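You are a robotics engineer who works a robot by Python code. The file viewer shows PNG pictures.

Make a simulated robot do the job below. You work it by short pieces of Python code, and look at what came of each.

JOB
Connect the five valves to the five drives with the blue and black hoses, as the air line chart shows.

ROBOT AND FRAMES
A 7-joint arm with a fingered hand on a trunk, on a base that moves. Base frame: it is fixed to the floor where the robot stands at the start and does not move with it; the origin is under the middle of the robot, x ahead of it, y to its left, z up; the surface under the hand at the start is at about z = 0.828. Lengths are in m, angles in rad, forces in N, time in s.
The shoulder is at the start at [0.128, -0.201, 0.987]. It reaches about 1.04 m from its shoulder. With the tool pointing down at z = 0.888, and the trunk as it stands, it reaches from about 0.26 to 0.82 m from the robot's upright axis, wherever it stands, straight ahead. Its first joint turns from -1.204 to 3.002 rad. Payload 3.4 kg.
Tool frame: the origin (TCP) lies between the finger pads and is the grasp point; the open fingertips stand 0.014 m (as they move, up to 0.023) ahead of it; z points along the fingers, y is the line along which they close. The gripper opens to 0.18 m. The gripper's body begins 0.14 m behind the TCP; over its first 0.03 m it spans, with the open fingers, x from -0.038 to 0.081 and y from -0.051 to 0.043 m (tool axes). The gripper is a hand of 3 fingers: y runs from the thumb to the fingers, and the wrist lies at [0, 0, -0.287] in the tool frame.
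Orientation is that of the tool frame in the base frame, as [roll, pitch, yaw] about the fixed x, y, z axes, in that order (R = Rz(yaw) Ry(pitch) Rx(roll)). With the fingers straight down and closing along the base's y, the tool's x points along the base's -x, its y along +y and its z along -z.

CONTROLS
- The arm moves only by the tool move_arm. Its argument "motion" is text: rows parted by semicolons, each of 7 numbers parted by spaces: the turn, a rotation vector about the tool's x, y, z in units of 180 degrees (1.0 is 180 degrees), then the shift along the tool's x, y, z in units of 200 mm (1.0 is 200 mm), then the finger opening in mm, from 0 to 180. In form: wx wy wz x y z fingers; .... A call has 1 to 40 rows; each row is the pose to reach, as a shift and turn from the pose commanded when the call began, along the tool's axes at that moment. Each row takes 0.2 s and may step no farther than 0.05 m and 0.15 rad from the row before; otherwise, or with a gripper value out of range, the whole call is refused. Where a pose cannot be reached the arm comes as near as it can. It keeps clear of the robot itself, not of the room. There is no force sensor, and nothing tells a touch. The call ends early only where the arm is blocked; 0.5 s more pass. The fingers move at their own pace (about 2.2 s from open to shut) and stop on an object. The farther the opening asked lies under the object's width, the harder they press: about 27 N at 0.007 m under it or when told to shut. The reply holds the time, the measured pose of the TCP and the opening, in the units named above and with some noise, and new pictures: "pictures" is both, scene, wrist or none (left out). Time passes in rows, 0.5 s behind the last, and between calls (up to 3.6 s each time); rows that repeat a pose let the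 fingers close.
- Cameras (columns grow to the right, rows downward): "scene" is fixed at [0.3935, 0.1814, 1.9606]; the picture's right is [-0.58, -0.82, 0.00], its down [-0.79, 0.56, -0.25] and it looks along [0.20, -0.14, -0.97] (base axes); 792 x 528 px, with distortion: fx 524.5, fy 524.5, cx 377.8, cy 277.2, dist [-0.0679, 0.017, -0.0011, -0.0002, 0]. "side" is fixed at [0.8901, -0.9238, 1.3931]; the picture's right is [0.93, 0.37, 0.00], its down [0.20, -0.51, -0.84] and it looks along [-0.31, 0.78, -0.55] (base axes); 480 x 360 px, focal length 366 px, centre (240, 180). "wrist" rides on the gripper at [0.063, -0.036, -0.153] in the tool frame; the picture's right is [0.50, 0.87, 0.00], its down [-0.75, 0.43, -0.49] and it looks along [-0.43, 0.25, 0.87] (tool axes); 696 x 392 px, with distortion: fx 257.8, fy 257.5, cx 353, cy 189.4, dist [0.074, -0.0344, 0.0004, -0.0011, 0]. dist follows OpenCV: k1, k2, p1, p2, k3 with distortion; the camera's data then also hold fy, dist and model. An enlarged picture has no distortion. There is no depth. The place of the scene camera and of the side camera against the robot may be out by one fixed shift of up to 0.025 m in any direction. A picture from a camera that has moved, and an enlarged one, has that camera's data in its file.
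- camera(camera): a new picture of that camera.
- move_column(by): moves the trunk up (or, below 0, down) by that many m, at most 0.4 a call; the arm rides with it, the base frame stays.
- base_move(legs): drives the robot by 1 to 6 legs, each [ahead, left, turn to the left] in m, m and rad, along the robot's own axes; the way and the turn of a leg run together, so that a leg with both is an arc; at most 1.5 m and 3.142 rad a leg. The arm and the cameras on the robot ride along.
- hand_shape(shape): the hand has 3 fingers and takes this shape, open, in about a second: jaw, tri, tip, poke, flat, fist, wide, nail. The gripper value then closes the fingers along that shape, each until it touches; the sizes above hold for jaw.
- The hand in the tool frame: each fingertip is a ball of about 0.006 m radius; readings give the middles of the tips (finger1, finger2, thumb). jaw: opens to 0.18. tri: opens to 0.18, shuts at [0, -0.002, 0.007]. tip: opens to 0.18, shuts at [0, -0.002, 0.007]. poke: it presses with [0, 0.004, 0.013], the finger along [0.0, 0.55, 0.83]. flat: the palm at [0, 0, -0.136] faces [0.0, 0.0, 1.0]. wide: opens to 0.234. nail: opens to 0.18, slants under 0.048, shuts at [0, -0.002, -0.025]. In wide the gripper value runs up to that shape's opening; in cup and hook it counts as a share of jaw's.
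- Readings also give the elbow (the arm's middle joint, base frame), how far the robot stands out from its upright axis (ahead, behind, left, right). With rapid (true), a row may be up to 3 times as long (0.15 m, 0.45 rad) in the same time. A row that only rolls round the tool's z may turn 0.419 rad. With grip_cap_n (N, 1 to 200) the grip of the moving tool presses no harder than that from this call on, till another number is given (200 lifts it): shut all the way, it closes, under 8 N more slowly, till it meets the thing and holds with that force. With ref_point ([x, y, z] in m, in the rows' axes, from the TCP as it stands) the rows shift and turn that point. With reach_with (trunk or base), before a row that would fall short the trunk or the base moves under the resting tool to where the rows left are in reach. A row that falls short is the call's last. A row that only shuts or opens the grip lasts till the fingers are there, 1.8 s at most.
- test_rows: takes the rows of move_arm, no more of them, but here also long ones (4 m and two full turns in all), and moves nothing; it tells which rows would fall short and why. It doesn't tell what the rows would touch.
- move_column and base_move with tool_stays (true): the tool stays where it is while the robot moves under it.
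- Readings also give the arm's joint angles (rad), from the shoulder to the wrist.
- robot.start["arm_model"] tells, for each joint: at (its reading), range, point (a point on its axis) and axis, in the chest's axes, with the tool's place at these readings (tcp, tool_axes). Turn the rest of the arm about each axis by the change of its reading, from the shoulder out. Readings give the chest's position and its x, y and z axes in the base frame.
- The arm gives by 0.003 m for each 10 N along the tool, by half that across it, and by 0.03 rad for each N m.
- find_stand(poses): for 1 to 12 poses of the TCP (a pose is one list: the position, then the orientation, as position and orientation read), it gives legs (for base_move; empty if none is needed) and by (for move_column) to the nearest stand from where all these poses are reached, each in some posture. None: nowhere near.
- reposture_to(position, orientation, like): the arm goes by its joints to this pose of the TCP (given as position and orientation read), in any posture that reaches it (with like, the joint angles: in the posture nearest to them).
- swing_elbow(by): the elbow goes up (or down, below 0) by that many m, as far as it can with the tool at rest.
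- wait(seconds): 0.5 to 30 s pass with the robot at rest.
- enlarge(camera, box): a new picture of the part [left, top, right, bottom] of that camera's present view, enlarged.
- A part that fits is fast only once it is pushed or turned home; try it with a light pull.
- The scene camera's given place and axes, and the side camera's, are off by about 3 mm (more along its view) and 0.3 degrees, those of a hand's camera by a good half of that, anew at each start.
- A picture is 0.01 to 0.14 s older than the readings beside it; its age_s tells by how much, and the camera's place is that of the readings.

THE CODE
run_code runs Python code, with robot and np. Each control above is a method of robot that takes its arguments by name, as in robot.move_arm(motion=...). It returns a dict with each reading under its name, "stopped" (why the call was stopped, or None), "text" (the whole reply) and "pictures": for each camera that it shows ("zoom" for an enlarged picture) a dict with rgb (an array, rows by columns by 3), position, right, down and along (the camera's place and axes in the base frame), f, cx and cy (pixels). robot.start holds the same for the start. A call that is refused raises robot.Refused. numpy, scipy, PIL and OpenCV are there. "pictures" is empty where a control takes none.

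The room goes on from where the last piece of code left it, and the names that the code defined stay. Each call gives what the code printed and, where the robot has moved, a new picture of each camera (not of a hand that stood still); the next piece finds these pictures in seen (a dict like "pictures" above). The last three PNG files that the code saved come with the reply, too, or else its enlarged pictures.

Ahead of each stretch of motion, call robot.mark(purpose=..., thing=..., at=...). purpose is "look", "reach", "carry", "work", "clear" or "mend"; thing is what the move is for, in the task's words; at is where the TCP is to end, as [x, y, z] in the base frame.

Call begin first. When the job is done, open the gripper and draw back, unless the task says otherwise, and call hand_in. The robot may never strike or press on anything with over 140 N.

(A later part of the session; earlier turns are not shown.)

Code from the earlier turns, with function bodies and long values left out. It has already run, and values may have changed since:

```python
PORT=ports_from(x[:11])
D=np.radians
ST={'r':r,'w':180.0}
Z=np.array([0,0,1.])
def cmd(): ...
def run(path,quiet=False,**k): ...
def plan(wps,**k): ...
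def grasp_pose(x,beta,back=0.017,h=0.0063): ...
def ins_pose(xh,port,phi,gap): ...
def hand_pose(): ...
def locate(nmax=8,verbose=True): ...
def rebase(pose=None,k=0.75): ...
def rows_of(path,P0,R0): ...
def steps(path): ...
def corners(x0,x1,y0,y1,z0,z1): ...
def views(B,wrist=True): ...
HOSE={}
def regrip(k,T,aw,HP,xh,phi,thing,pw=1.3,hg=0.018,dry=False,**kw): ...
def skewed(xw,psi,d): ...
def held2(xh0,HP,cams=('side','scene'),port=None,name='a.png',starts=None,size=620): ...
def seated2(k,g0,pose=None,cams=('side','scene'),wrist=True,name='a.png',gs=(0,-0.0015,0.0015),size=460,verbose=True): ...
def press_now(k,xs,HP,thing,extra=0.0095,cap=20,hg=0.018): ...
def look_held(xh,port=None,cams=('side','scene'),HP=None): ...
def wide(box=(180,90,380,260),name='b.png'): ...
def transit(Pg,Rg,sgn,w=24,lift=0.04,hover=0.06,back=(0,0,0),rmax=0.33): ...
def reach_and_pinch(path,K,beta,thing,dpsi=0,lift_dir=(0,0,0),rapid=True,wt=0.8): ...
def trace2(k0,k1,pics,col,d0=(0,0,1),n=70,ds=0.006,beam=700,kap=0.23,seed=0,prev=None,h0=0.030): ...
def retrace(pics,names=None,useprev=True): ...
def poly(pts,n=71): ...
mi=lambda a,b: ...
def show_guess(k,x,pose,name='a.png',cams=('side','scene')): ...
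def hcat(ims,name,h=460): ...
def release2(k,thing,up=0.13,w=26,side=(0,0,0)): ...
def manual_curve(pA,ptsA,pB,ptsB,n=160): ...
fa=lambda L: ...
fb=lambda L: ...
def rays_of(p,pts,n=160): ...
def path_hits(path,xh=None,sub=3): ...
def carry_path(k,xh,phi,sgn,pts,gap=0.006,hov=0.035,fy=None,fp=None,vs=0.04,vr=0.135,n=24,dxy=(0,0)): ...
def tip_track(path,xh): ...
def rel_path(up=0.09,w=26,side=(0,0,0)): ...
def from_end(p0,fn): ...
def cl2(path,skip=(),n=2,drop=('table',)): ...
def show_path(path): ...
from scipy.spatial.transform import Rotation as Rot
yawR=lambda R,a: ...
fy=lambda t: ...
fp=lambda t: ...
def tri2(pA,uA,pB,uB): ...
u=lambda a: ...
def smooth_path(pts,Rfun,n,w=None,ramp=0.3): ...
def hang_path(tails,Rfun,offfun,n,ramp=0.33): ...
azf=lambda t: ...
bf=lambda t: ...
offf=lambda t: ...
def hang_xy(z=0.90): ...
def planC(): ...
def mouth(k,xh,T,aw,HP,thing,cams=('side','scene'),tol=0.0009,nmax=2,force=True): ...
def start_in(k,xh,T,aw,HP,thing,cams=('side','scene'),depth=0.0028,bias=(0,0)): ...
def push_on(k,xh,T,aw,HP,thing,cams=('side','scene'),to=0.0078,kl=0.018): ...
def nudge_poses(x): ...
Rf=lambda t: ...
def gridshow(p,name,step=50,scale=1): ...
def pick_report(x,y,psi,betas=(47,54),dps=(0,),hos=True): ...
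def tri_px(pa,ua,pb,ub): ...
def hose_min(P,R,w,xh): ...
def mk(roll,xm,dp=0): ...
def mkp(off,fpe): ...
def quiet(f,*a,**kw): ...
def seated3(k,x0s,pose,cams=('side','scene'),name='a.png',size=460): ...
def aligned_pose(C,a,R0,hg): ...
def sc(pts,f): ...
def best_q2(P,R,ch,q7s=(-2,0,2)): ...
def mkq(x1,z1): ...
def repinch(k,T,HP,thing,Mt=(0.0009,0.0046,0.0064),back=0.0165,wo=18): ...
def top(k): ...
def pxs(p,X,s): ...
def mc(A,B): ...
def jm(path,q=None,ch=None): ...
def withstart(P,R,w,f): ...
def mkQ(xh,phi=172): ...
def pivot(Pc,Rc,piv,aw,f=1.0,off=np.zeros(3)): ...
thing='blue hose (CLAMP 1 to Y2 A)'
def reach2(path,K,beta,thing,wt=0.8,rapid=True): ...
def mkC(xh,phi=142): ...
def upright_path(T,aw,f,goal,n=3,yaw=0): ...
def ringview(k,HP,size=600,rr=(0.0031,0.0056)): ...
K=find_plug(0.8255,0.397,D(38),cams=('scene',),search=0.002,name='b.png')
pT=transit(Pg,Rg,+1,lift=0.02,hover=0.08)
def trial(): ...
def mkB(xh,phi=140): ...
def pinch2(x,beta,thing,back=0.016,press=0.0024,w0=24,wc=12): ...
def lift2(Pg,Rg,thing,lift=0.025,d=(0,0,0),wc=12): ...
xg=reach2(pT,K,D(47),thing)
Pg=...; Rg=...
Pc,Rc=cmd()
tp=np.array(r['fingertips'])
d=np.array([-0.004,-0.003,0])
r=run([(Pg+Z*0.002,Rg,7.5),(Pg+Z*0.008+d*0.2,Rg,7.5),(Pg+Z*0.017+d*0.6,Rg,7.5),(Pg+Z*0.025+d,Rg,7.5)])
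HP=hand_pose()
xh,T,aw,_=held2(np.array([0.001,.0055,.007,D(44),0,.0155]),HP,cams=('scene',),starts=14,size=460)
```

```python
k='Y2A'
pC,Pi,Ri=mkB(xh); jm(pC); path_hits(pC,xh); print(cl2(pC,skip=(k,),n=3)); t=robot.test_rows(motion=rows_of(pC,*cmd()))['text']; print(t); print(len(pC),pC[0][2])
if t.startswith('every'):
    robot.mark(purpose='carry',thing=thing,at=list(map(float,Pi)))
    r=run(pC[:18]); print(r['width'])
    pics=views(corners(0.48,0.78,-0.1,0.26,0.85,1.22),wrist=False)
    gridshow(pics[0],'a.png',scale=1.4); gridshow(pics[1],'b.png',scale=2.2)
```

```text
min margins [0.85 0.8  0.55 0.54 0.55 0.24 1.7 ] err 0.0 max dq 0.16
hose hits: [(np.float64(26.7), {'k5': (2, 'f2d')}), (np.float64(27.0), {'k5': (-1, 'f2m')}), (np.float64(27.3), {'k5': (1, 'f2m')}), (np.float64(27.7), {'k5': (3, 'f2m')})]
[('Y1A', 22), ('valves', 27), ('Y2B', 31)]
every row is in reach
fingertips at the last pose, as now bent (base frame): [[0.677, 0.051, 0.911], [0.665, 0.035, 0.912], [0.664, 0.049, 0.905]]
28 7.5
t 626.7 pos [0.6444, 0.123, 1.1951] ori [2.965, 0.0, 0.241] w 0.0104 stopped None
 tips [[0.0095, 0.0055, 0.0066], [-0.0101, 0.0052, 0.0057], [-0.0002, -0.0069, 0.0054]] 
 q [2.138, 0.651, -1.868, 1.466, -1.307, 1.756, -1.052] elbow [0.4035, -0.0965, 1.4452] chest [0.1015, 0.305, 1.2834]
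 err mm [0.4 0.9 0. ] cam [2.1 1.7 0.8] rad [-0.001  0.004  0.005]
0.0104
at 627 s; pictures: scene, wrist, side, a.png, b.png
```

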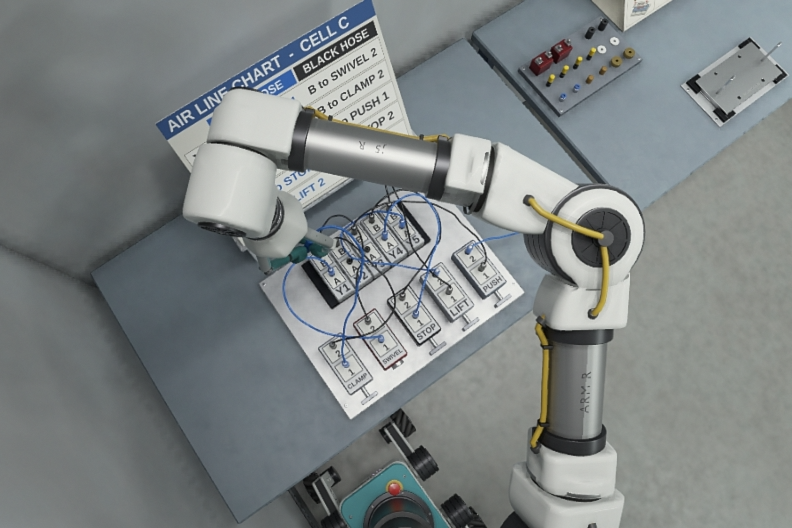

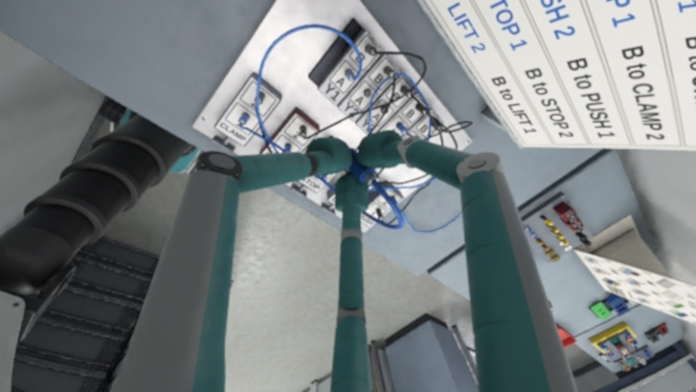

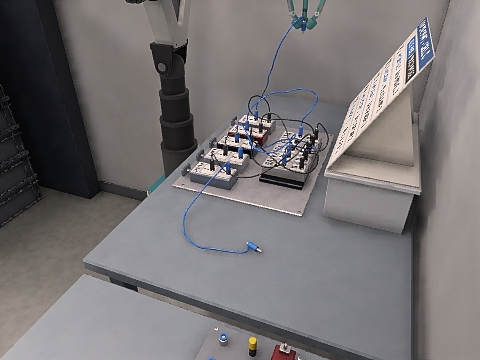

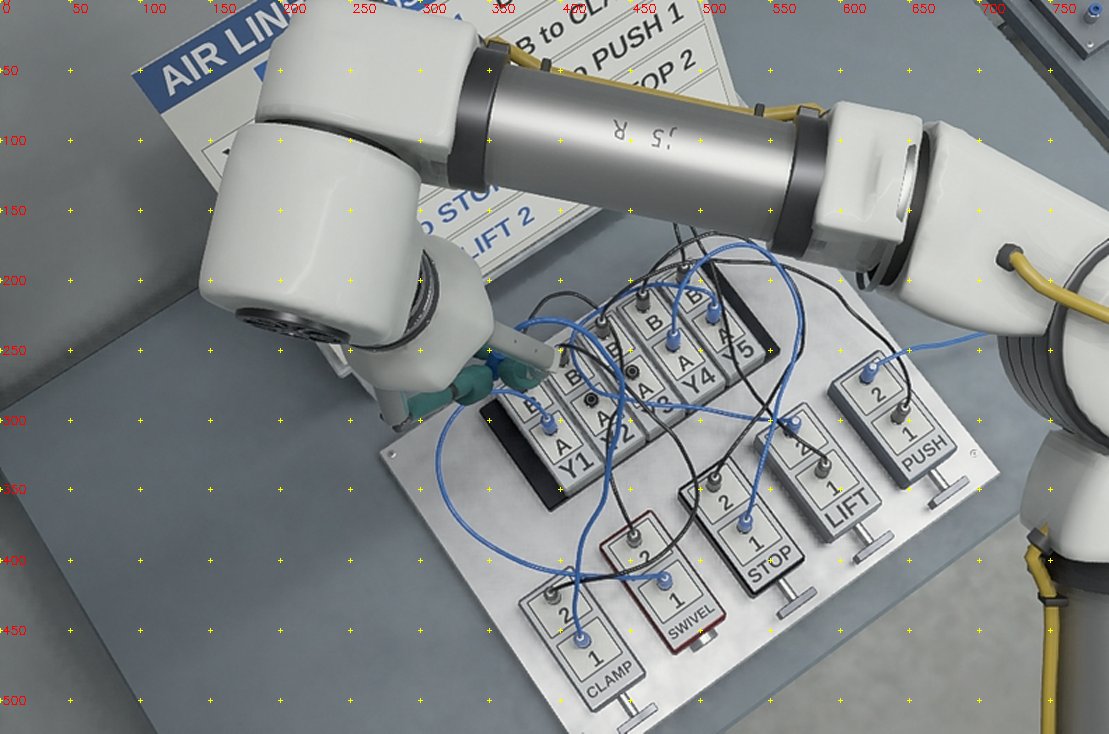

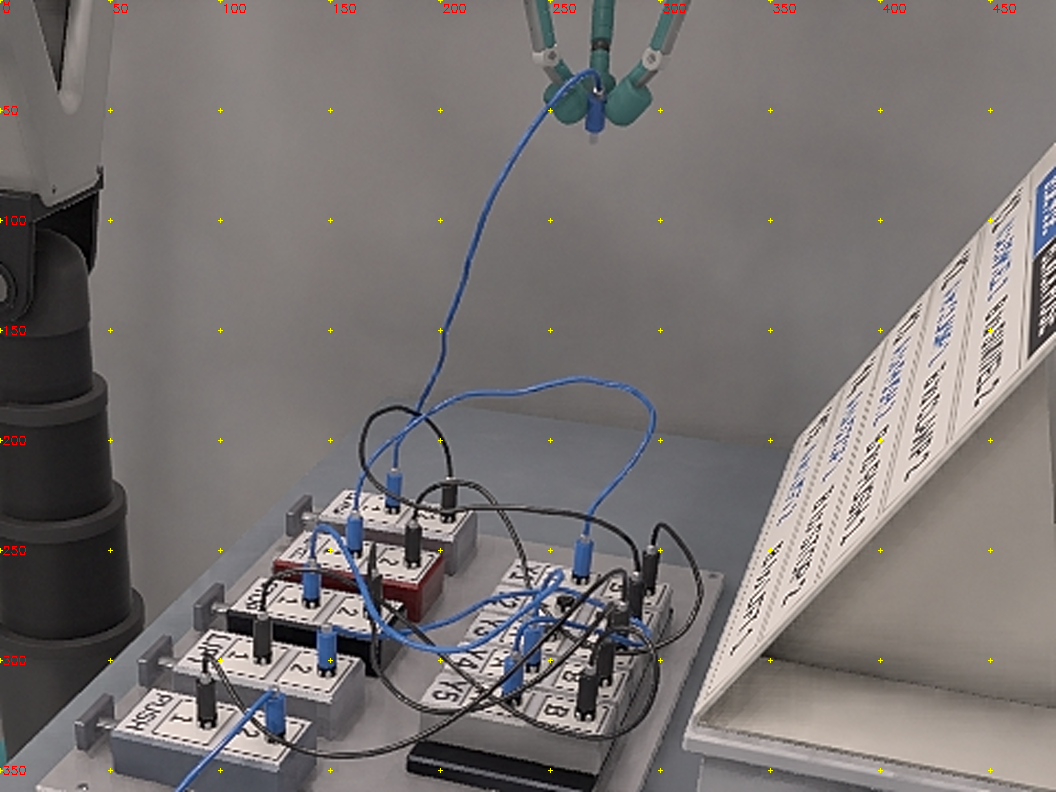

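```python
HP=hand_pose(); xh1,T,aw,_=held2(xh,HP,cams=('side','scene'),starts=14,size=460,name='c.png')
ok=abs(xh1[3]-xh[3])<D(8) and abs(xh1[4])<D(8)
if ok:
    xh=xh1
    Pi2,Ri2=ins_pose(xh,PORT[k],D(140),0.0075); dR=Ri2@Ri.T; dP=Pi2-Pi; rest=pC[18:]; n=len(rest)
    rv=Rot.from_matrix(dR).as_rotvec()
    rest=[(P+dP*min(1,(i+1)/(n-2)),Rot.from_rotvec(rv*min(1,(i+1)/(n-2))).as_matrix()@R,w_) for i,(P,R,w_) in enumerate(rest)]
    print(steps(rest).max(0)); path_hits(rest,xh); print(cl2(rest,skip=(k,),n=3))
    robot.mark(purpose='carry',thing=thing,at=list(map(float,Pi2)))
    r=run(rest); print(r['width'])
    HP=locate(); xh,T,aw,_=look_held(xh,HP=HP); print(np.round(1000*(T-PORT[k]),1),aw)
```

```text
81 [1.2 6.7 7.4] beta 42.1 side -0.1 back 15.9 [-0.4  0.   0.2] [(30, 29), (61, 54)] [0.644 0.131 1.165] [-0.129  0.514 -0.848]
80 [1.2 6.6 7.3] beta 42.0 side -0.2 back 15.8 [-0.3  0.   0.3] [(31, 29), (62, 54)] [0.644 0.131 1.165] [-0.13   0.513 -0.849]
79 [1.2 6.6 7.4] beta 42.0 side -0.2 back 15.8 [-0.4  0.   0.2] [(30, 28), (61, 54)] [0.644 0.131 1.165] [-0.13   0.512 -0.849]
[0.04  0.136 0.101]
hose hits: [(np.float64(8.7), {'k5': (3, 'f2d')}), (np.float64(9.0), {'k5': (-1, 'f2m')}), (np.float64(9.3), {'k5': (1, 'f2m')}), (np.float64(9.7), {'k5': (3, 'f2m')})]
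[('Y1A', 22), ('valves', 28), ('Y2B', 32)]
t 629.3 pos [0.6618, 0.0474, 0.9158] ori [2.405, -0.004, 0.874] w 0.009 stopped None
 tips [[0.01, 0.0038, 0.0064], [-0.0101, 0.0034, 0.0069], [0.0002, -0.0062, 0.0058]] 
 q [1.822, 0.672, -2.183, 1.958, -2.262, 1.429, -0.974] elbow [0.4345, -0.1075, 1.3366] chest [0.1013, 0.3048, 1.2829]
 err mm [-3.  -1.4 -0. ] cam [-1.6 -1.   0.1] rad [ 0.    -0.002 -0.001]
0.009
rings [] 
 corr [0. 0. 0.] [0. 0. 0.] res None
in hand M [0.9 6.6 7.4] beta 37.8 side 0.8 back 16.1 shift [-0.3  0.1  0.5] ['side', 'scene'] [(28, 24), (66, 41), (17, 9)] 
 tip [0.673 0.041 0.886] axis [ 0.071 -0.036 -0.997]
67 [0.8 6.6 7.4] beta 39.2 side 1.3 back 16.4 [-0.  -0.   0.4] [(27, 26), (67, 41), (17, 10)] [0.672 0.041 0.885] [ 0.057 -0.013 -0.998]
66 [0.7 6.8 7.5] beta 38.3 side 0.8 back 16.4 [-0.1  0.1  0.2] [(27, 24), (67, 42), (16, 10)] [0.673 0.041 0.885] [ 0.063 -0.03  -0.998]
64 [0.8 6.8 7.5] beta 37.7 side 0.7 back 16.4 [-0.2  0.1  0.1] [(27, 21), (68, 42), (18, 12)] [0.673 0.041 0.886] [ 0.071 -0.037 -0.997]
[-0.7 -1.9  7. ] [ 0.057 -0.013 -0.998]
at 629 s; pictures: scene, wrist, side, c.png, a.png
```

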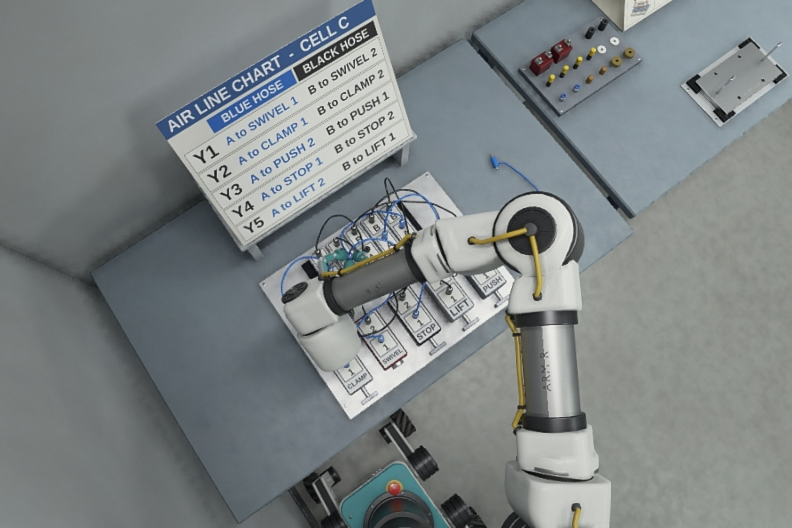

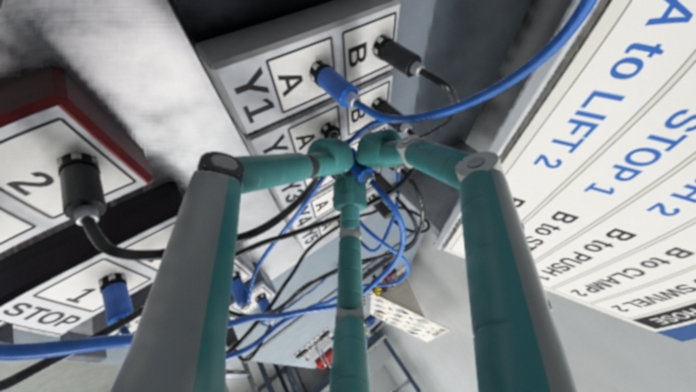

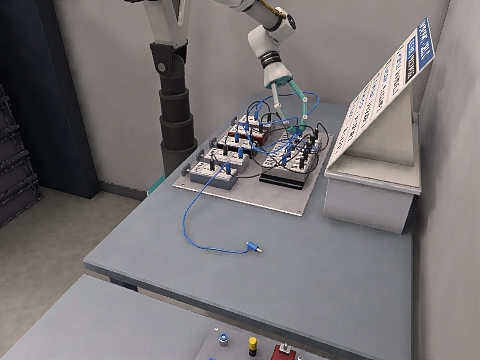

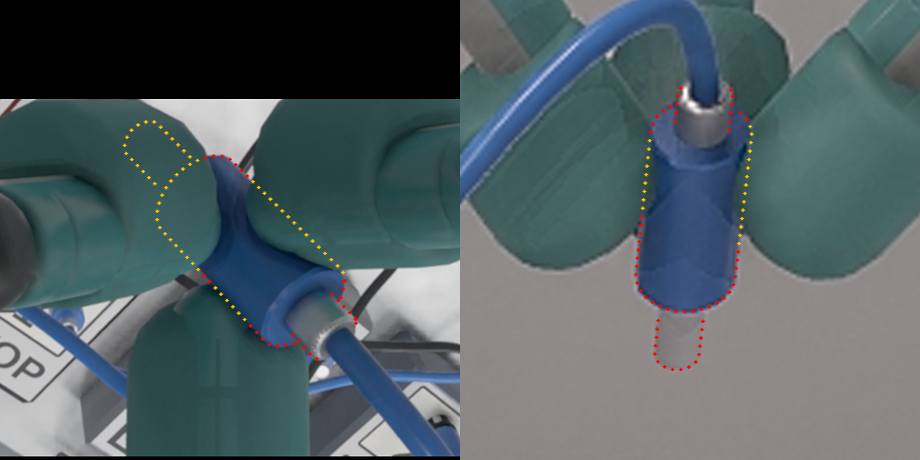

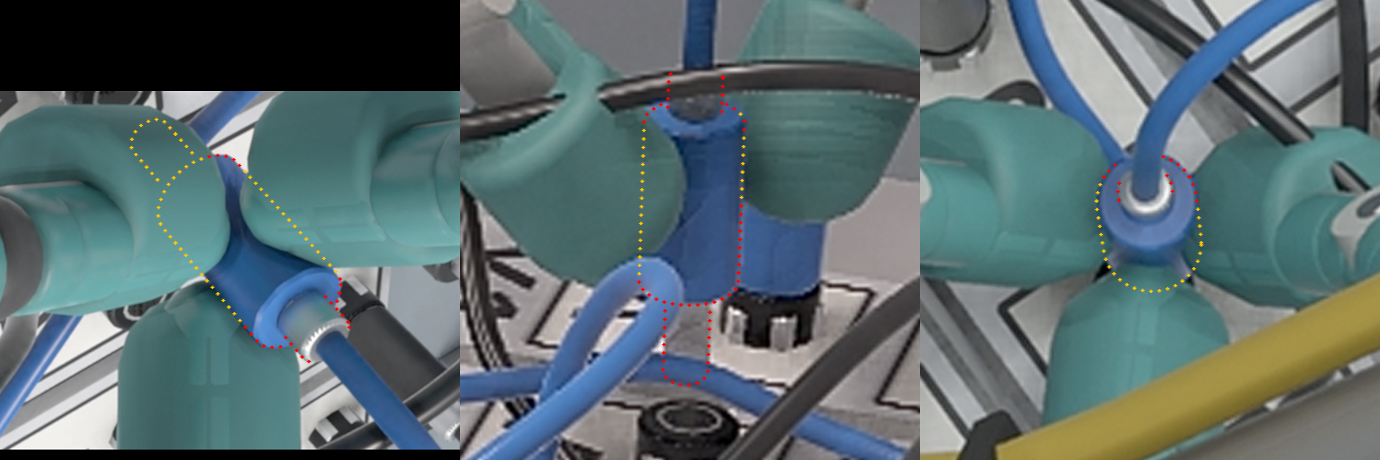

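```python
Pc,Rc=cmd(); w=ST['w']; e=T-PORT[k]; off=HP[0]-Pc
p=upright_path(T,aw,0.4,PORT[k]+Z*0.002,n=2)
robot.mark(purpose='work',thing=thing,at=list(map(float,p[-1][0]-Z*0.008)))
r=run(p+p[-1:]); print(r['width'])
HP=locate(); xh,T,aw,_=held2(xh,HP,cams=('side','scene'),starts=12,size=460); print(np.round(1000*(T-PORT[k]),1),aw)
```

```text
t 630.2 pos [0.6641, 0.0482, 0.9108] ori [2.426, 0.008, 0.873] w 0.0088 stopped None
 tips [[0.01, 0.0038, 0.0064], [-0.0105, 0.0041, 0.006], [0.0002, -0.0062, 0.0058]] 
 q [1.813, 0.667, -2.178, 1.934, -2.238, 1.414, -1.0] elbow [0.4387, -0.1057, 1.3367] chest [0.1005, 0.3039, 1.2834]
 err mm [-2.1 -2.3 -0.3] cam [-0.7 -0.9 -0.1] rad [-0.001 -0.001 -0.002]
0.0088
rings [] 
 corr [0. 0. 0.] [0. 0. 0.] res None
84 [1.  6.4 7.3] beta 38.8 side 1.2 back 16.2 [-0.1 -0.4  0.1] [(27, 25), (65, 50), (17, 15)] [0.674 0.043 0.88 ] [ 0.038 -0.015 -0.999]
80 [1.  6.3 7.3] beta 39.0 side 1.4 back 16.1 [-0.1 -0.4  0.2] [(27, 24), (64, 50), (16, 12)] [0.674 0.043 0.88 ] [ 0.037 -0.009 -0.999]
80 [1.  6.3 7.3] beta 39.0 side 1.4 back 16.1 [-0.1 -0.4  0.2] [(27, 24), (64, 50), (16, 12)] [0.674 0.043 0.88 ] [ 0.036 -0.01  -0.999]
[ 0.6 -0.3  1.8] [ 0.038 -0.015 -0.999]
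at 630 s; pictures: scene, wrist, side, a.png
```

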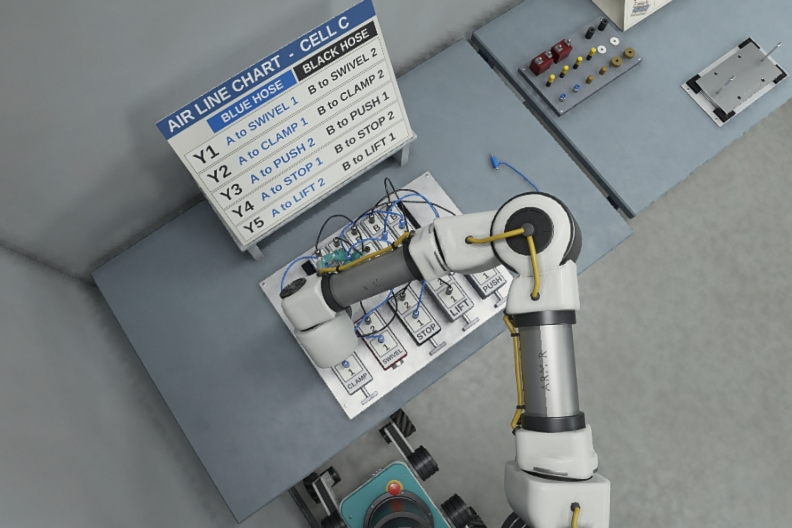

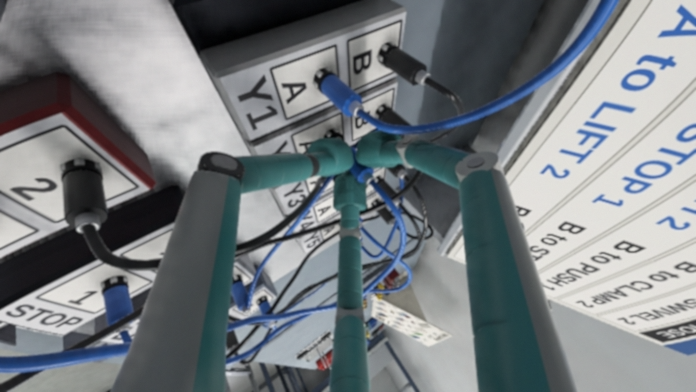

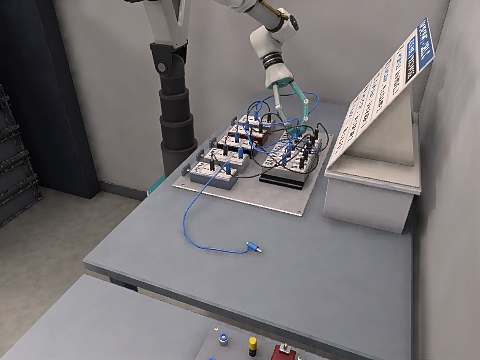

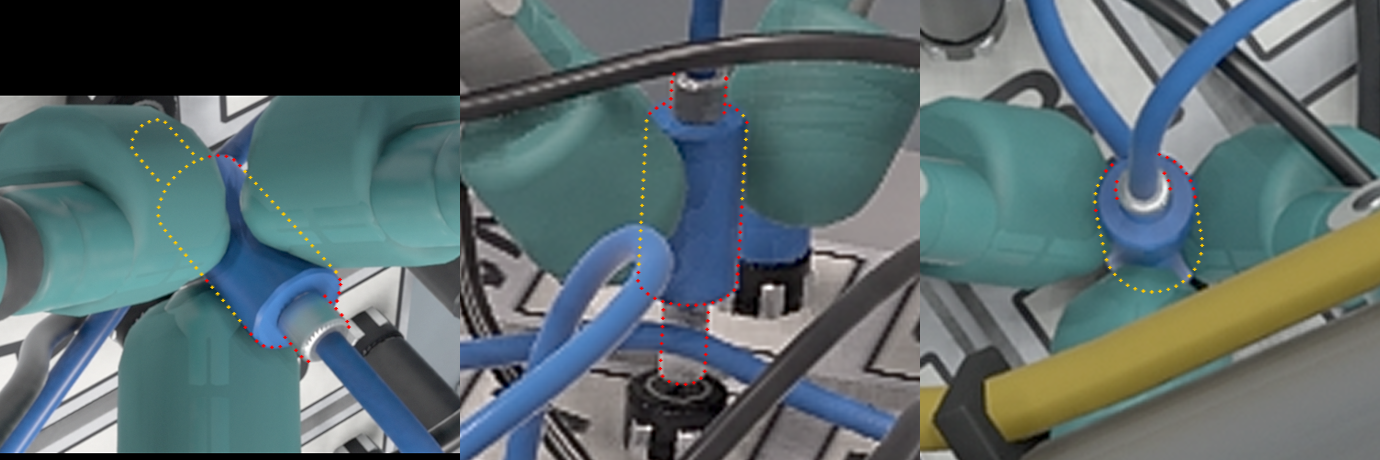

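```python
Pc,Rc=cmd(); ST['free_off']=(HP[0]-Pc,HP[1]@Rc.T); e=T-PORT[k]+np.array([0.0002,0,0])
P1=Pc-np.r_[e[:2],0.0005]; P2=Pc-np.r_[e[:2],e[2]+0.0062]
robot.mark(purpose='work',thing=thing,at=list(map(float,P2)))
r=run([(P1+(P2-P1)*t,Rc,w) for t in (0,0.22,0.48,0.75,1)]); print(r['width'])
HP=locate()
xs=seated3(k,[(g,tx,ty,0,0) for g in (0.007,0.0088) for tx,ty in ((0.03,-0.01),(-0.06,0.05))],HP,size=520)
```

```text
t 631.6 pos [0.6651, 0.0499, 0.9036] ori [2.423, 0.009, 0.875] w 0.0088 stopped None
 tips [[0.01, 0.0038, 0.0064], [-0.0098, 0.0048, 0.0065], [-0.0003, -0.0049, 0.0059]] 
 q [1.798, 0.656, -2.18, 1.922, -2.25, 1.41, -0.991] elbow [0.4415, -0.1052, 1.3313] chest [0.1009, 0.3058, 1.2822]
 err mm [-0.4 -1.   0.5] cam [ 0.6 -0.7 -0.1] rad [-0.003 -0.003  0.   ]
0.0088
rings [] 
 corr [0. 0. 0.] [0. 0. 0.] res None
Y2A gap mm 8.9 tilt [-0.053  0.114] off [-0.2  2.4] ['side', 'scene'] [(52, 41), (20, 5), (26, 11)] others [(45, [0.009, -0.053, 0.114]), (35, [0.008, -0.046, 0.045]), (30, [0.009, 0.057, 0.039]), (19, [0.006, 0.067, 0.003])]
at 632 s; pictures: scene, wrist, side, a.png
```

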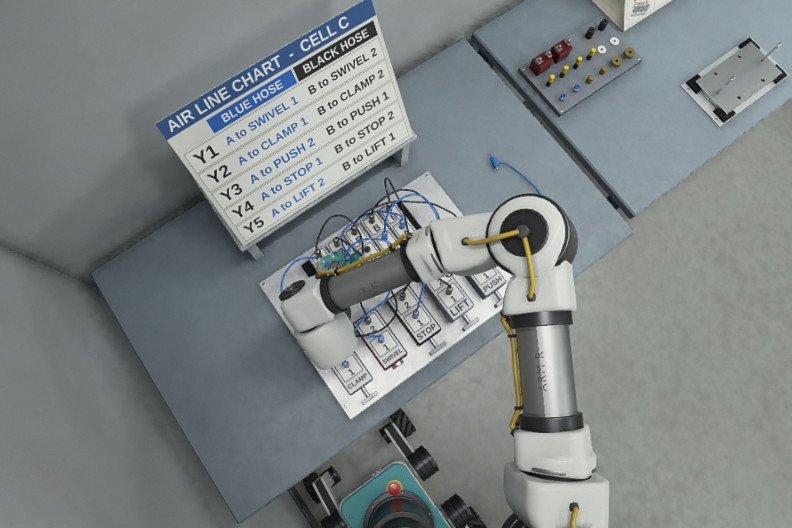

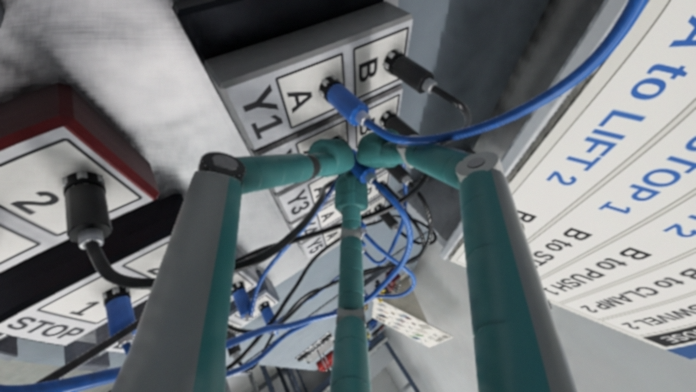

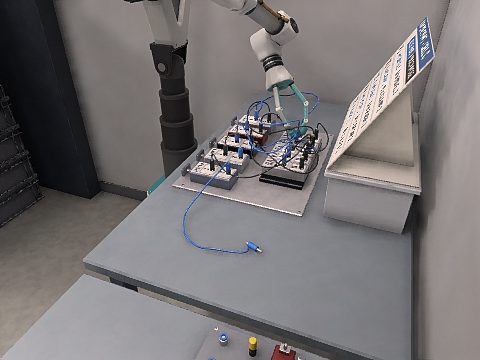

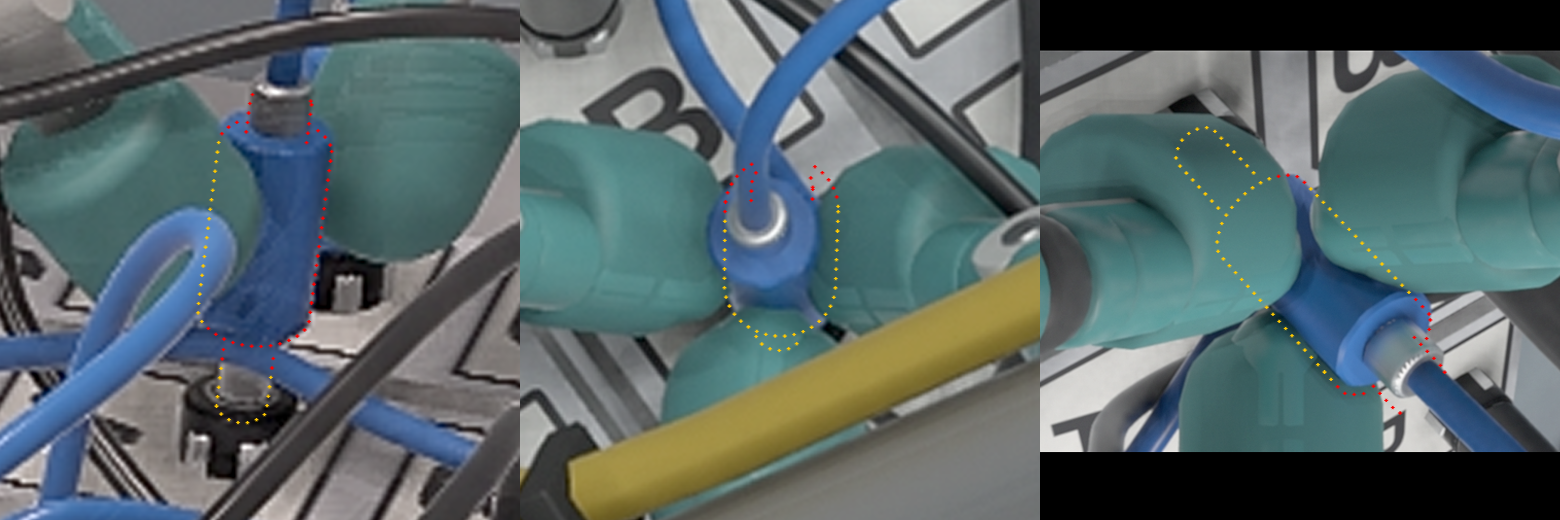

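```python
xs=seated3(k,[(g,tx,ty,0,0) for g in (0.0075,0.0088) for tx,ty in ((-0.03,-0.03),(0,-0.05),(-0.05,0),(-0.02,0.0),(-0.05,-0.06))],HP,size=520)
x2,T2,aw2,_=held2(np.r_[xh[:3],D(41),0,0.0145],HP,cams=('side','scene'),starts=16,size=460,port=k,name='b.png'); print(np.round(1000*(T2-PORT[k]),1),aw2)
```

```text
Y2A gap mm 9.1 tilt [-0.018 -0.052] off [0.3 0.4] ['side', 'scene'] [(49, 29), (18, 10), (27, 23)] others [(52, [0.009, -0.018, -0.052]), (51, [0.009, -0.014, -0.053]), (50, [0.009, -0.015, -0.054]), (49, [0.008, -0.031, -0.03])]
69 [1.3 6.4 7.4] beta 40.2 side -2.1 back 14.8 [-0.4 -0.  -0.2] [(26, 26), (54, 40), (20, 10)] [0.673 0.043 0.875] [-0.017 -0.046 -0.999]
68 [1.3 6.5 7.4] beta 39.9 side -2.1 back 14.8 [-0.4  0.  -0.2] [(26, 26), (54, 39), (20, 10)] [0.673 0.043 0.875] [-0.012 -0.049 -0.999]
67 [1.4 6.4 7.4] beta 39.8 side -2.1 back 14.7 [-0.1 -0.5 -0.2] [(26, 25), (48, 35), (18, 13)] [0.673 0.043 0.875] [-0.01  -0.051 -0.999]
[ 0.2 -0.1 -3.9] [-0.017 -0.046 -0.999]
at 632 s; pictures: a.png, b.png
```

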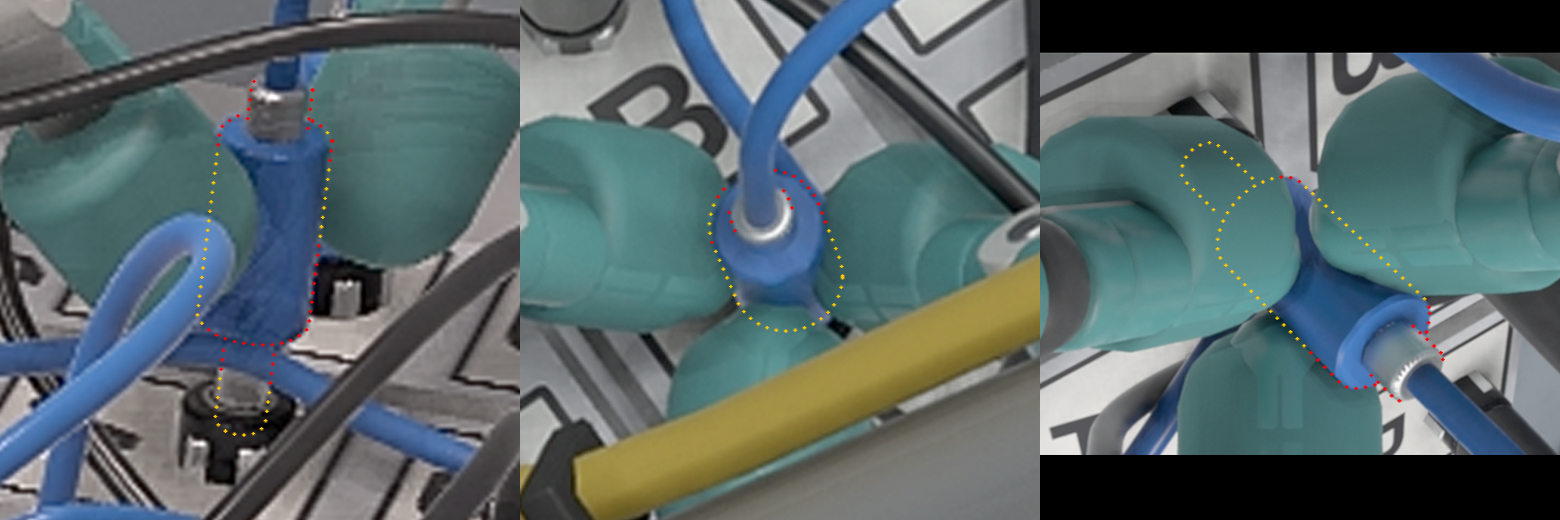

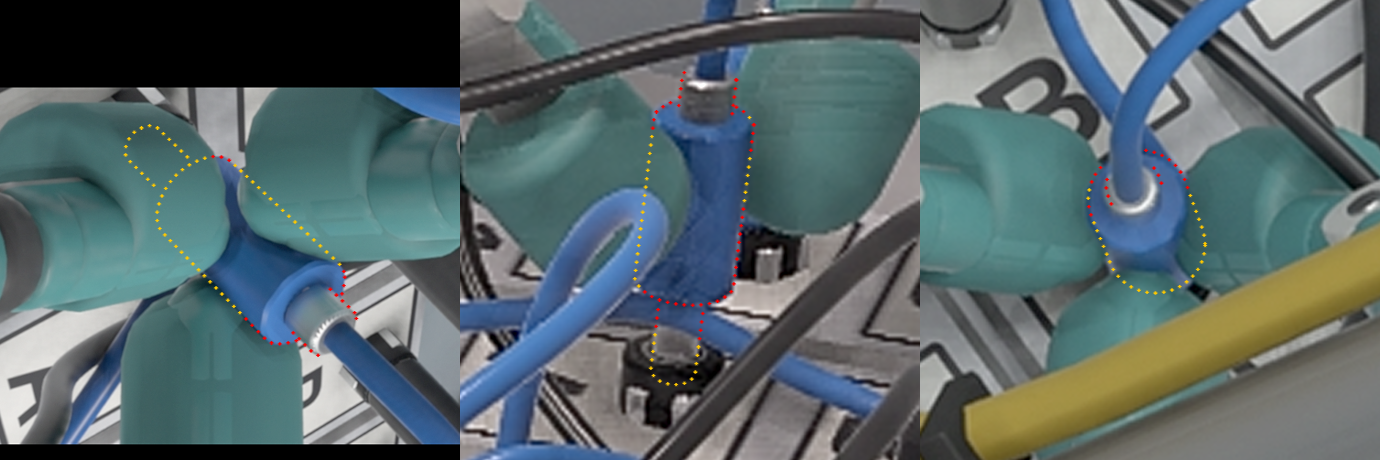

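```python
Pc,Rc=cmd(); xh=x2
path=[(Pc+np.array(d),Rc,w) for d in ((-0.0003,-0.001,-0.0004),(-0.0004,-0.0013,-0.002),(-0.0004,-0.0013,-0.0038))]
robot.mark(purpose='work',thing=thing,at=list(map(float,path[-1][0])))
r=run(path); print(r['width'])
HP=locate()
x2,T2,aw2,_=held2(np.r_[xh[:3],D(41),0,0.0138],HP,cams=('side','scene'),starts=16,size=460,port=k,name='a.png'); print(np.round(1000*(T2-PORT[k]),1),aw2)
pics=views(corners(0.48,0.76,-0.1,0.22,0.85,1.02),wrist=False)
gridshow(pics[0],'b.png',scale=1.5); gridshow(pics[1],'c.png',scale=2.2)
```

```text
t 632.6 pos [0.6657, 0.0495, 0.9015] ori [2.423, 0.009, 0.875] w 0.0086 stopped None
 tips [[0.0098, 0.0054, 0.0067], [-0.0098, 0.0048, 0.0065], [-0.0003, -0.0049, 0.0059]] 
 q [1.792, 0.66, -2.183, 1.922, -2.257, 1.407, -0.99] elbow [0.4373, -0.103, 1.3316] chest [0.1008, 0.306, 1.2822]
 err mm [ 0.6 -0.1  2.2] cam [-1.   0.1  1.8] rad [-0.003 -0.003  0.   ]
0.0086
rings [] 
 corr [0. 0. 0.] [0. 0. 0.] res None
66 [1.  7.2 8. ] beta 43.2 side 0.1 back 15.3 [-0.  -0.   0.5] [(28, 25), (43, 34), (16, 12)] [0.673 0.044 0.872] [-0.032  0.018 -0.999]
66 [1.  7.2 8. ] beta 43.2 side 0.1 back 15.3 [ 0.  -0.   0.5] [(28, 25), (43, 34), (16, 12)] [0.673 0.044 0.872] [-0.031  0.017 -0.999]
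63 [1.  7.2 8. ] beta 43.1 side 0.3 back 15.3 [-0.  -0.   0.5] [(28, 24), (44, 33), (16, 12)] [0.673 0.044 0.872] [-0.028  0.018 -0.999]
[-0.1  0.4 -6.6] [-0.032  0.018 -0.999]
at 633 s; pictures: scene, wrist, side, a.png, b.png, c.png
```

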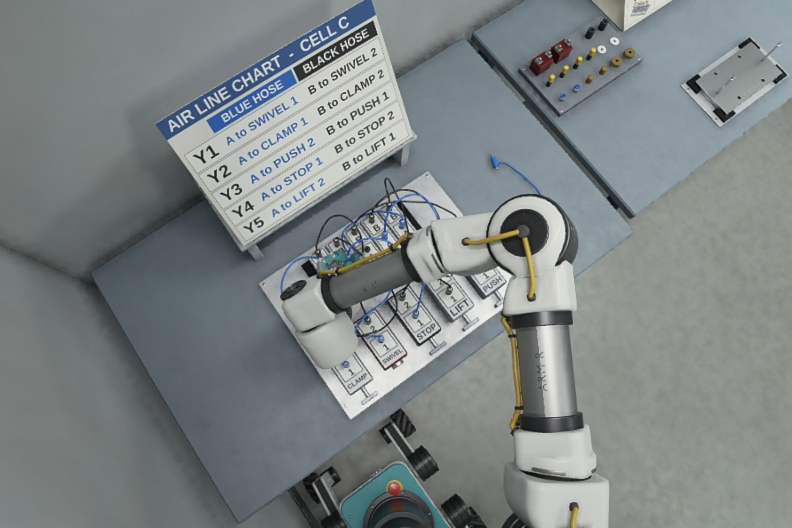

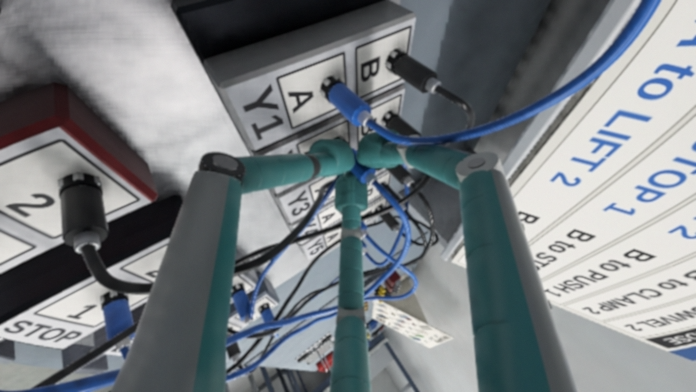

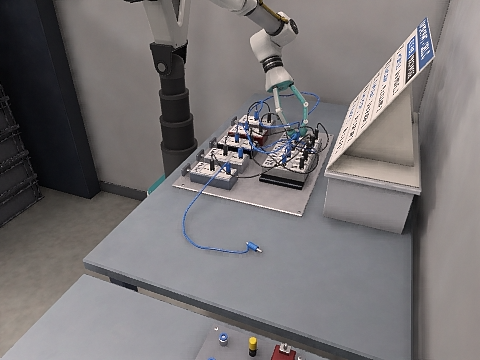

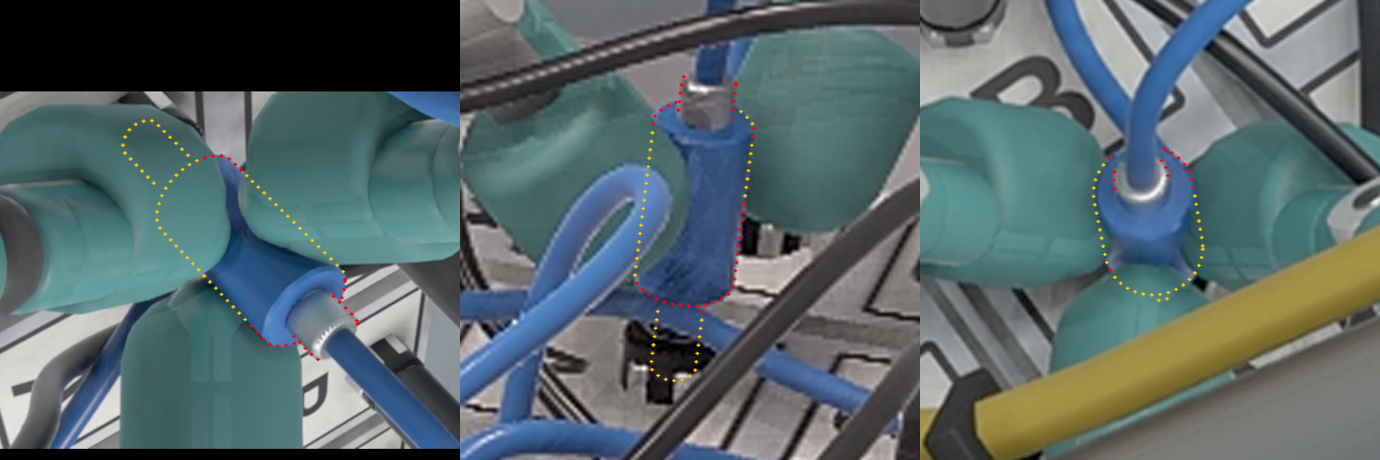

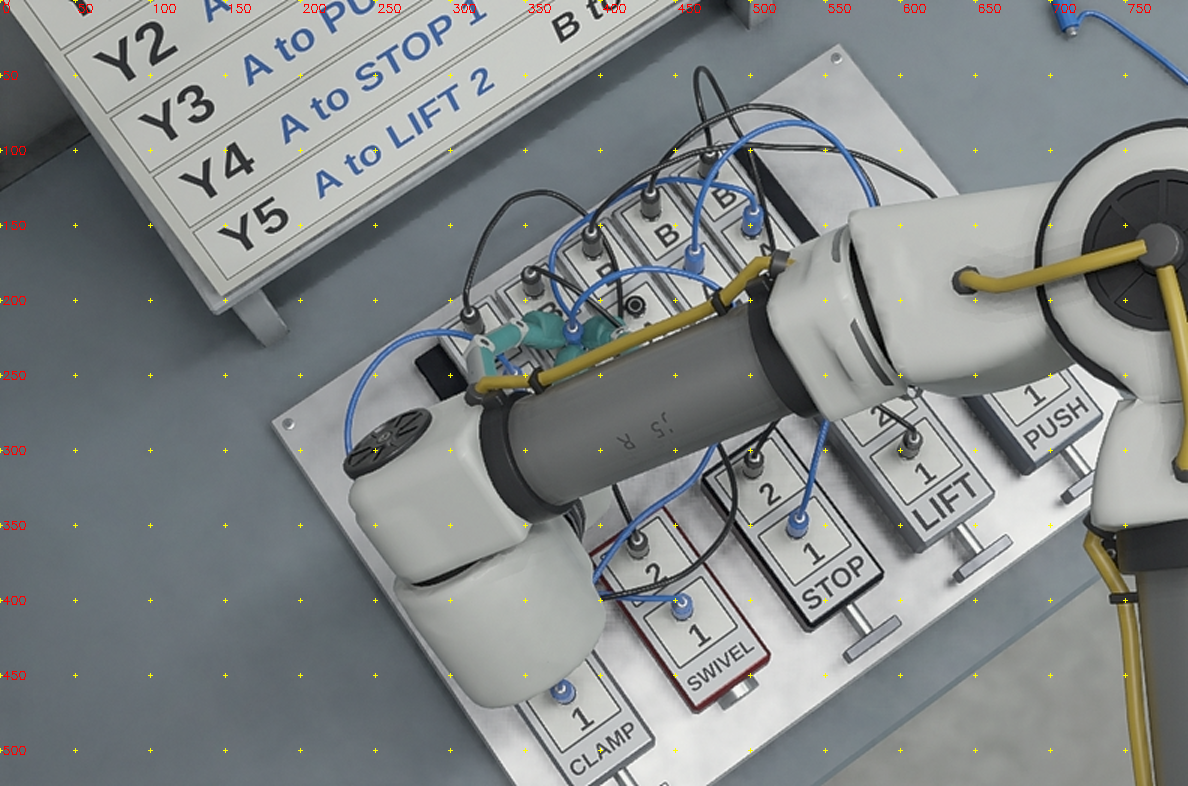

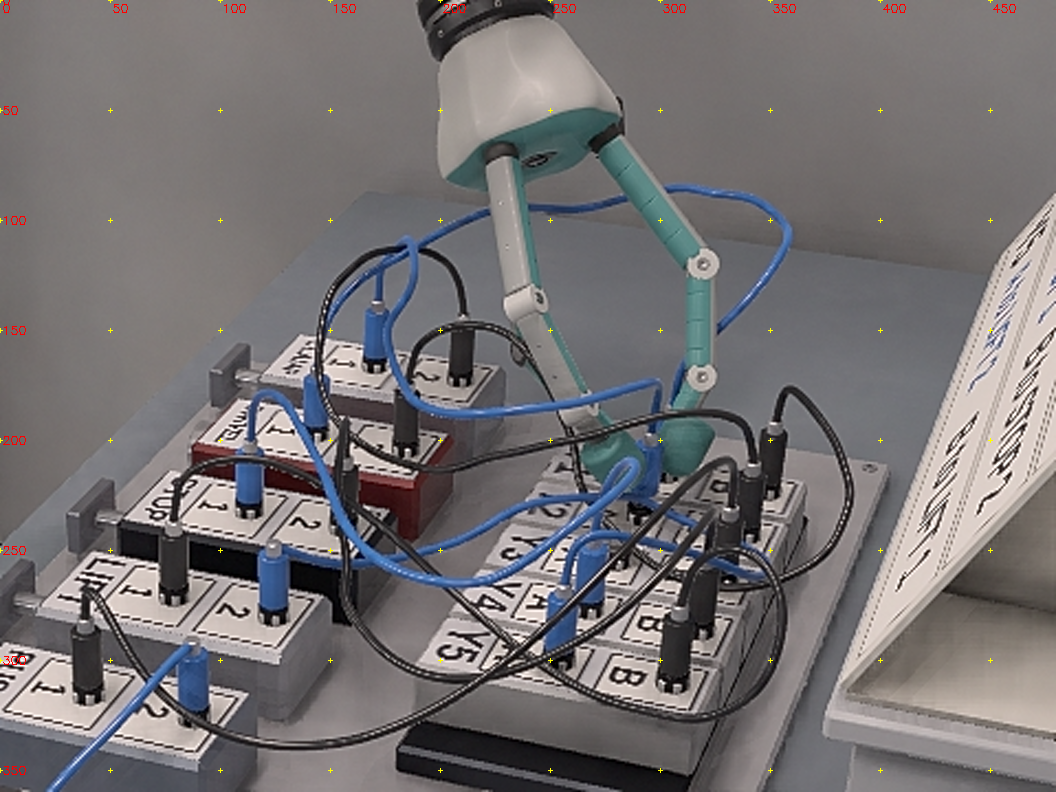

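```python
Hb=manual_curve(pics[0],sc([(572,325),(578,305),(595,285),(620,273),(655,269),(690,275),(715,288),(738,315),(746,355),(736,402),(718,442),(700,472),(665,497),(630,530),(595,582),(572,630),(562,688)],1/1.5),
  pics[1],sc([(653,435),(658,400),(660,383),(640,385),(600,398),(540,408),(480,414),(430,408),(402,385),(388,335),(398,305),(413,275),(413,245),(400,245),(385,265),(379,300)],1/2.2))
print(Hb[::4].T); HOSE['b5']=Hb
xh,T,aw=x2,T2,aw2
for phi in (140,125,110,95,80):
    print('PHI',phi)
    try: regrip(k,T,aw,HP,xh,D(phi),thing,hg=0.018,dry=True)
    except Exception as e: print('ERR',e)
```

```text
mean miss mm 0.47788177867298176 len 0.4086293581313938
[[ 0.676  0.678  0.676  0.667  0.652  0.632  0.609  0.589  0.573  0.561  0.552  0.548  0.546  0.541  0.532  0.522  0.511  0.503]
 [ 0.042  0.032  0.013 -0.008 -0.025 -0.036 -0.036 -0.025 -0.008  0.011  0.032  0.054  0.077  0.1    0.12   0.14   0.157  0.167]
 [ 0.916  0.938  0.95   0.954  0.954  0.951  0.947  0.943  0.942  0.947  0.944  0.948  0.95   0.952  0.954  0.945  0.934  0.915]]
PHI 140
w 23 plug clear [2.3 2.5 2.8 3.2 3.8 4.4 5.1]
clear mm: [('valves', np.float64(9.0), 0), ('Y2B', np.float64(9.7), 6), ('Y1A', np.float64(15.3), 0), ('Y1B', np.float64(24.4), 3), ('Y3A', np.float64(27.0), 6)]
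7 rows: every row is in reach

[{'p': (-1, 'f1m')}, {'k5': (-7, 'f2m')}, {}, {'b5': (-5, 'f2m')}]
PHI 125
w 23 plug clear [2.3 2.5 2.8 3.3 3.9 4.4 5.1]
clear mm: [('Y2B', np.float64(5.7), 6), ('valves', np.float64(9.0), 0), ('Y1A', np.float64(15.3), 0), ('Y1B', np.float64(24.5), 2), ('Y3A', np.float64(28.5), 6)]
7 rows: every row is in reach

[{'p': (-1, 'f1m')}, {'k5': (-7, 'f2m')}, {'k5': (1, 'f2m')}, {'k5': (-3, 'f1m')}]
PHI 110
w 23 plug clear [2.3 2.5 2.8 3.3 3.7 4.2 4.7 5.1]
clear mm: [('Y2B', np.float64(6.6), 7), ('valves', np.float64(9.0), 0), ('Y1A', np.float64(12.1), 7), ('Y1B', np.float64(24.4), 1), ('Y3B', np.float64(30.0), 7)]
8 rows: every row is in reach

[{'p': (-1, 'f1m')}, {'k5': (-5, 'f2m')}, {'k5': (-5, 'f2m')}, {'k5': (-6, 'f1m')}]
PHI 95
w 23 plug clear [2.3 2.5 2.8 3.2 3.6 4.  4.4 4.8 5.1]
clear mm: [('Y2B', np.float64(8.1), 6), ('Y1A', np.float64(8.6), 6), ('valves', np.float64(9.0), 0), ('Y3B', np.float64(22.0), 8), ('Y1B', np.float64(24.3), 1)]
9 rows: every row is in reach

[{'p': (-1, 'f1m')}, {'k5': (-2, 'f2m')}, {'k5': (-8, 'f2m')}, {'k5': (-7, 'f1m')}, {'k5': (-7, 'f2m')}]
PHI 80
w 23 plug clear [2.3 2.5 2.7 3.  3.3 3.7 4.  4.3 4.6 4.9 5.1]
clear mm: [('Y1A', np.float64(5.4), 7), ('Y2B', np.float64(8.9), 6), ('valves', np.float64(9.0), 0), ('Y3B', np.float64(18.0), 10), ('Y1B', np.float64(24.2), 1)]
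11 rows: every row is in reach

[{'p': (-1, 'f1m')}, {'k5': (0, 'f2m')}, {'k5': (-2, 'f2m')}, {'k5': (-8, 'f1m')}, {'k5': (-1, 'f2m')}, {'k1': (2, 'f2t'), 'p': (3, 'thm')}]
at 633 s; pictures: scene, wrist, side
```

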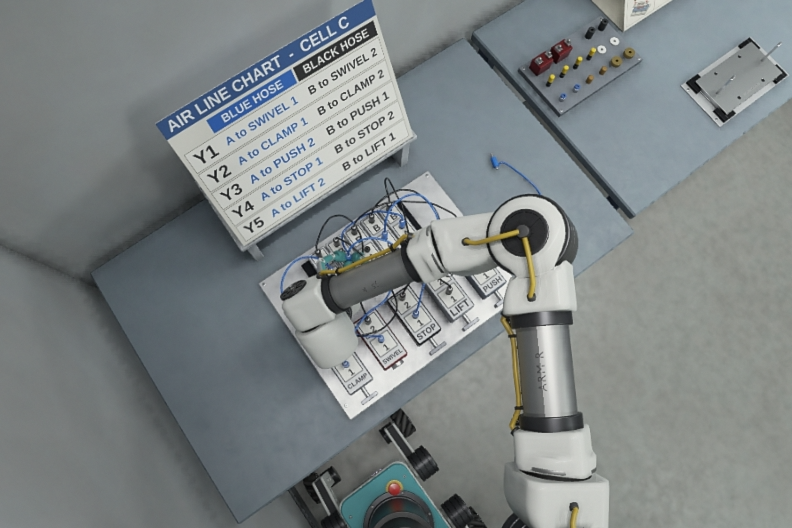

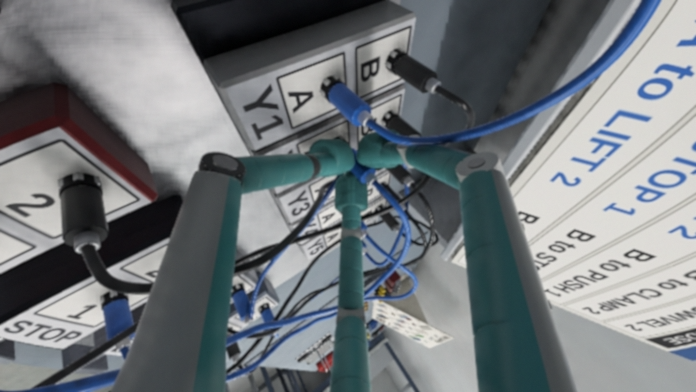

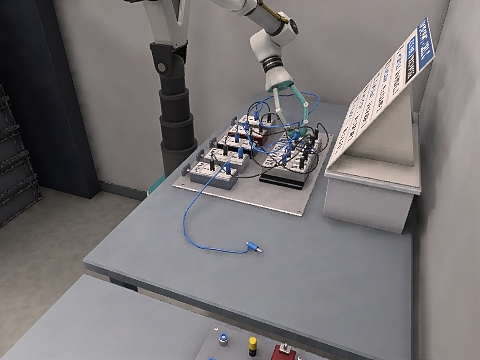

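```python
HP2,xs=regrip(k,T,aw,HP,xh,D(114),thing,hg=0.018)
```

```text
w 23 plug clear [2.3 2.5 2.8 3.2 3.7 4.2 4.7 5.1]
clear mm: [('Y2B', np.float64(5.9), 7), ('valves', np.float64(9.0), 0), ('Y1A', np.float64(13.3), 7), ('Y1B', np.float64(24.4), 1), ('Y3A', np.float64(30.3), 7)]
8 rows: every row is in reach

[{'p': (-1, 'f1m')}, {'k5': (-5, 'f2m')}, {'k5': (-4, 'f2m')}, {'k5': (-4, 'f1m')}]
t 634.8 pos [0.6742, 0.0452, 0.9092] ori [-3.141, 0.007, 0.419] w 0.0235 stopped None
 tips [[0.017, 0.0089, 0.0069], [-0.0161, 0.009, 0.0058], [0.0007, -0.0182, 0.0073]] 
 q [1.696, 0.845, -1.963, 1.415, -1.45, 1.278, -1.44] elbow [0.3975, -0.1581, 1.3017] chest [0.101, 0.3043, 1.2835]
 err mm [ 1.   1.9 -0.4] cam [ 2.3  2.6 -1. ] rad [-0.002  0.007  0.   ]
rings [('Y3A', [-0.1, 0.2])] 
 corr [ 0.1 -0.2  0.1] [-0. -0.  0.] res 0.0
off target [ 1.249  1.889 -0.415]
Y2A gap mm 5.8 tilt [-0.046 -0.001] off [0.5 0.3] ['side', 'scene'] [(70, 41), (50, 26), (58, 51)] others [(100, np.float64(5.8)), (97, np.float64(5.7)), (86, np.float64(5.8)), (75, np.float64(4.9))]
at 635 s; pictures: scene, wrist, side, a.png
```

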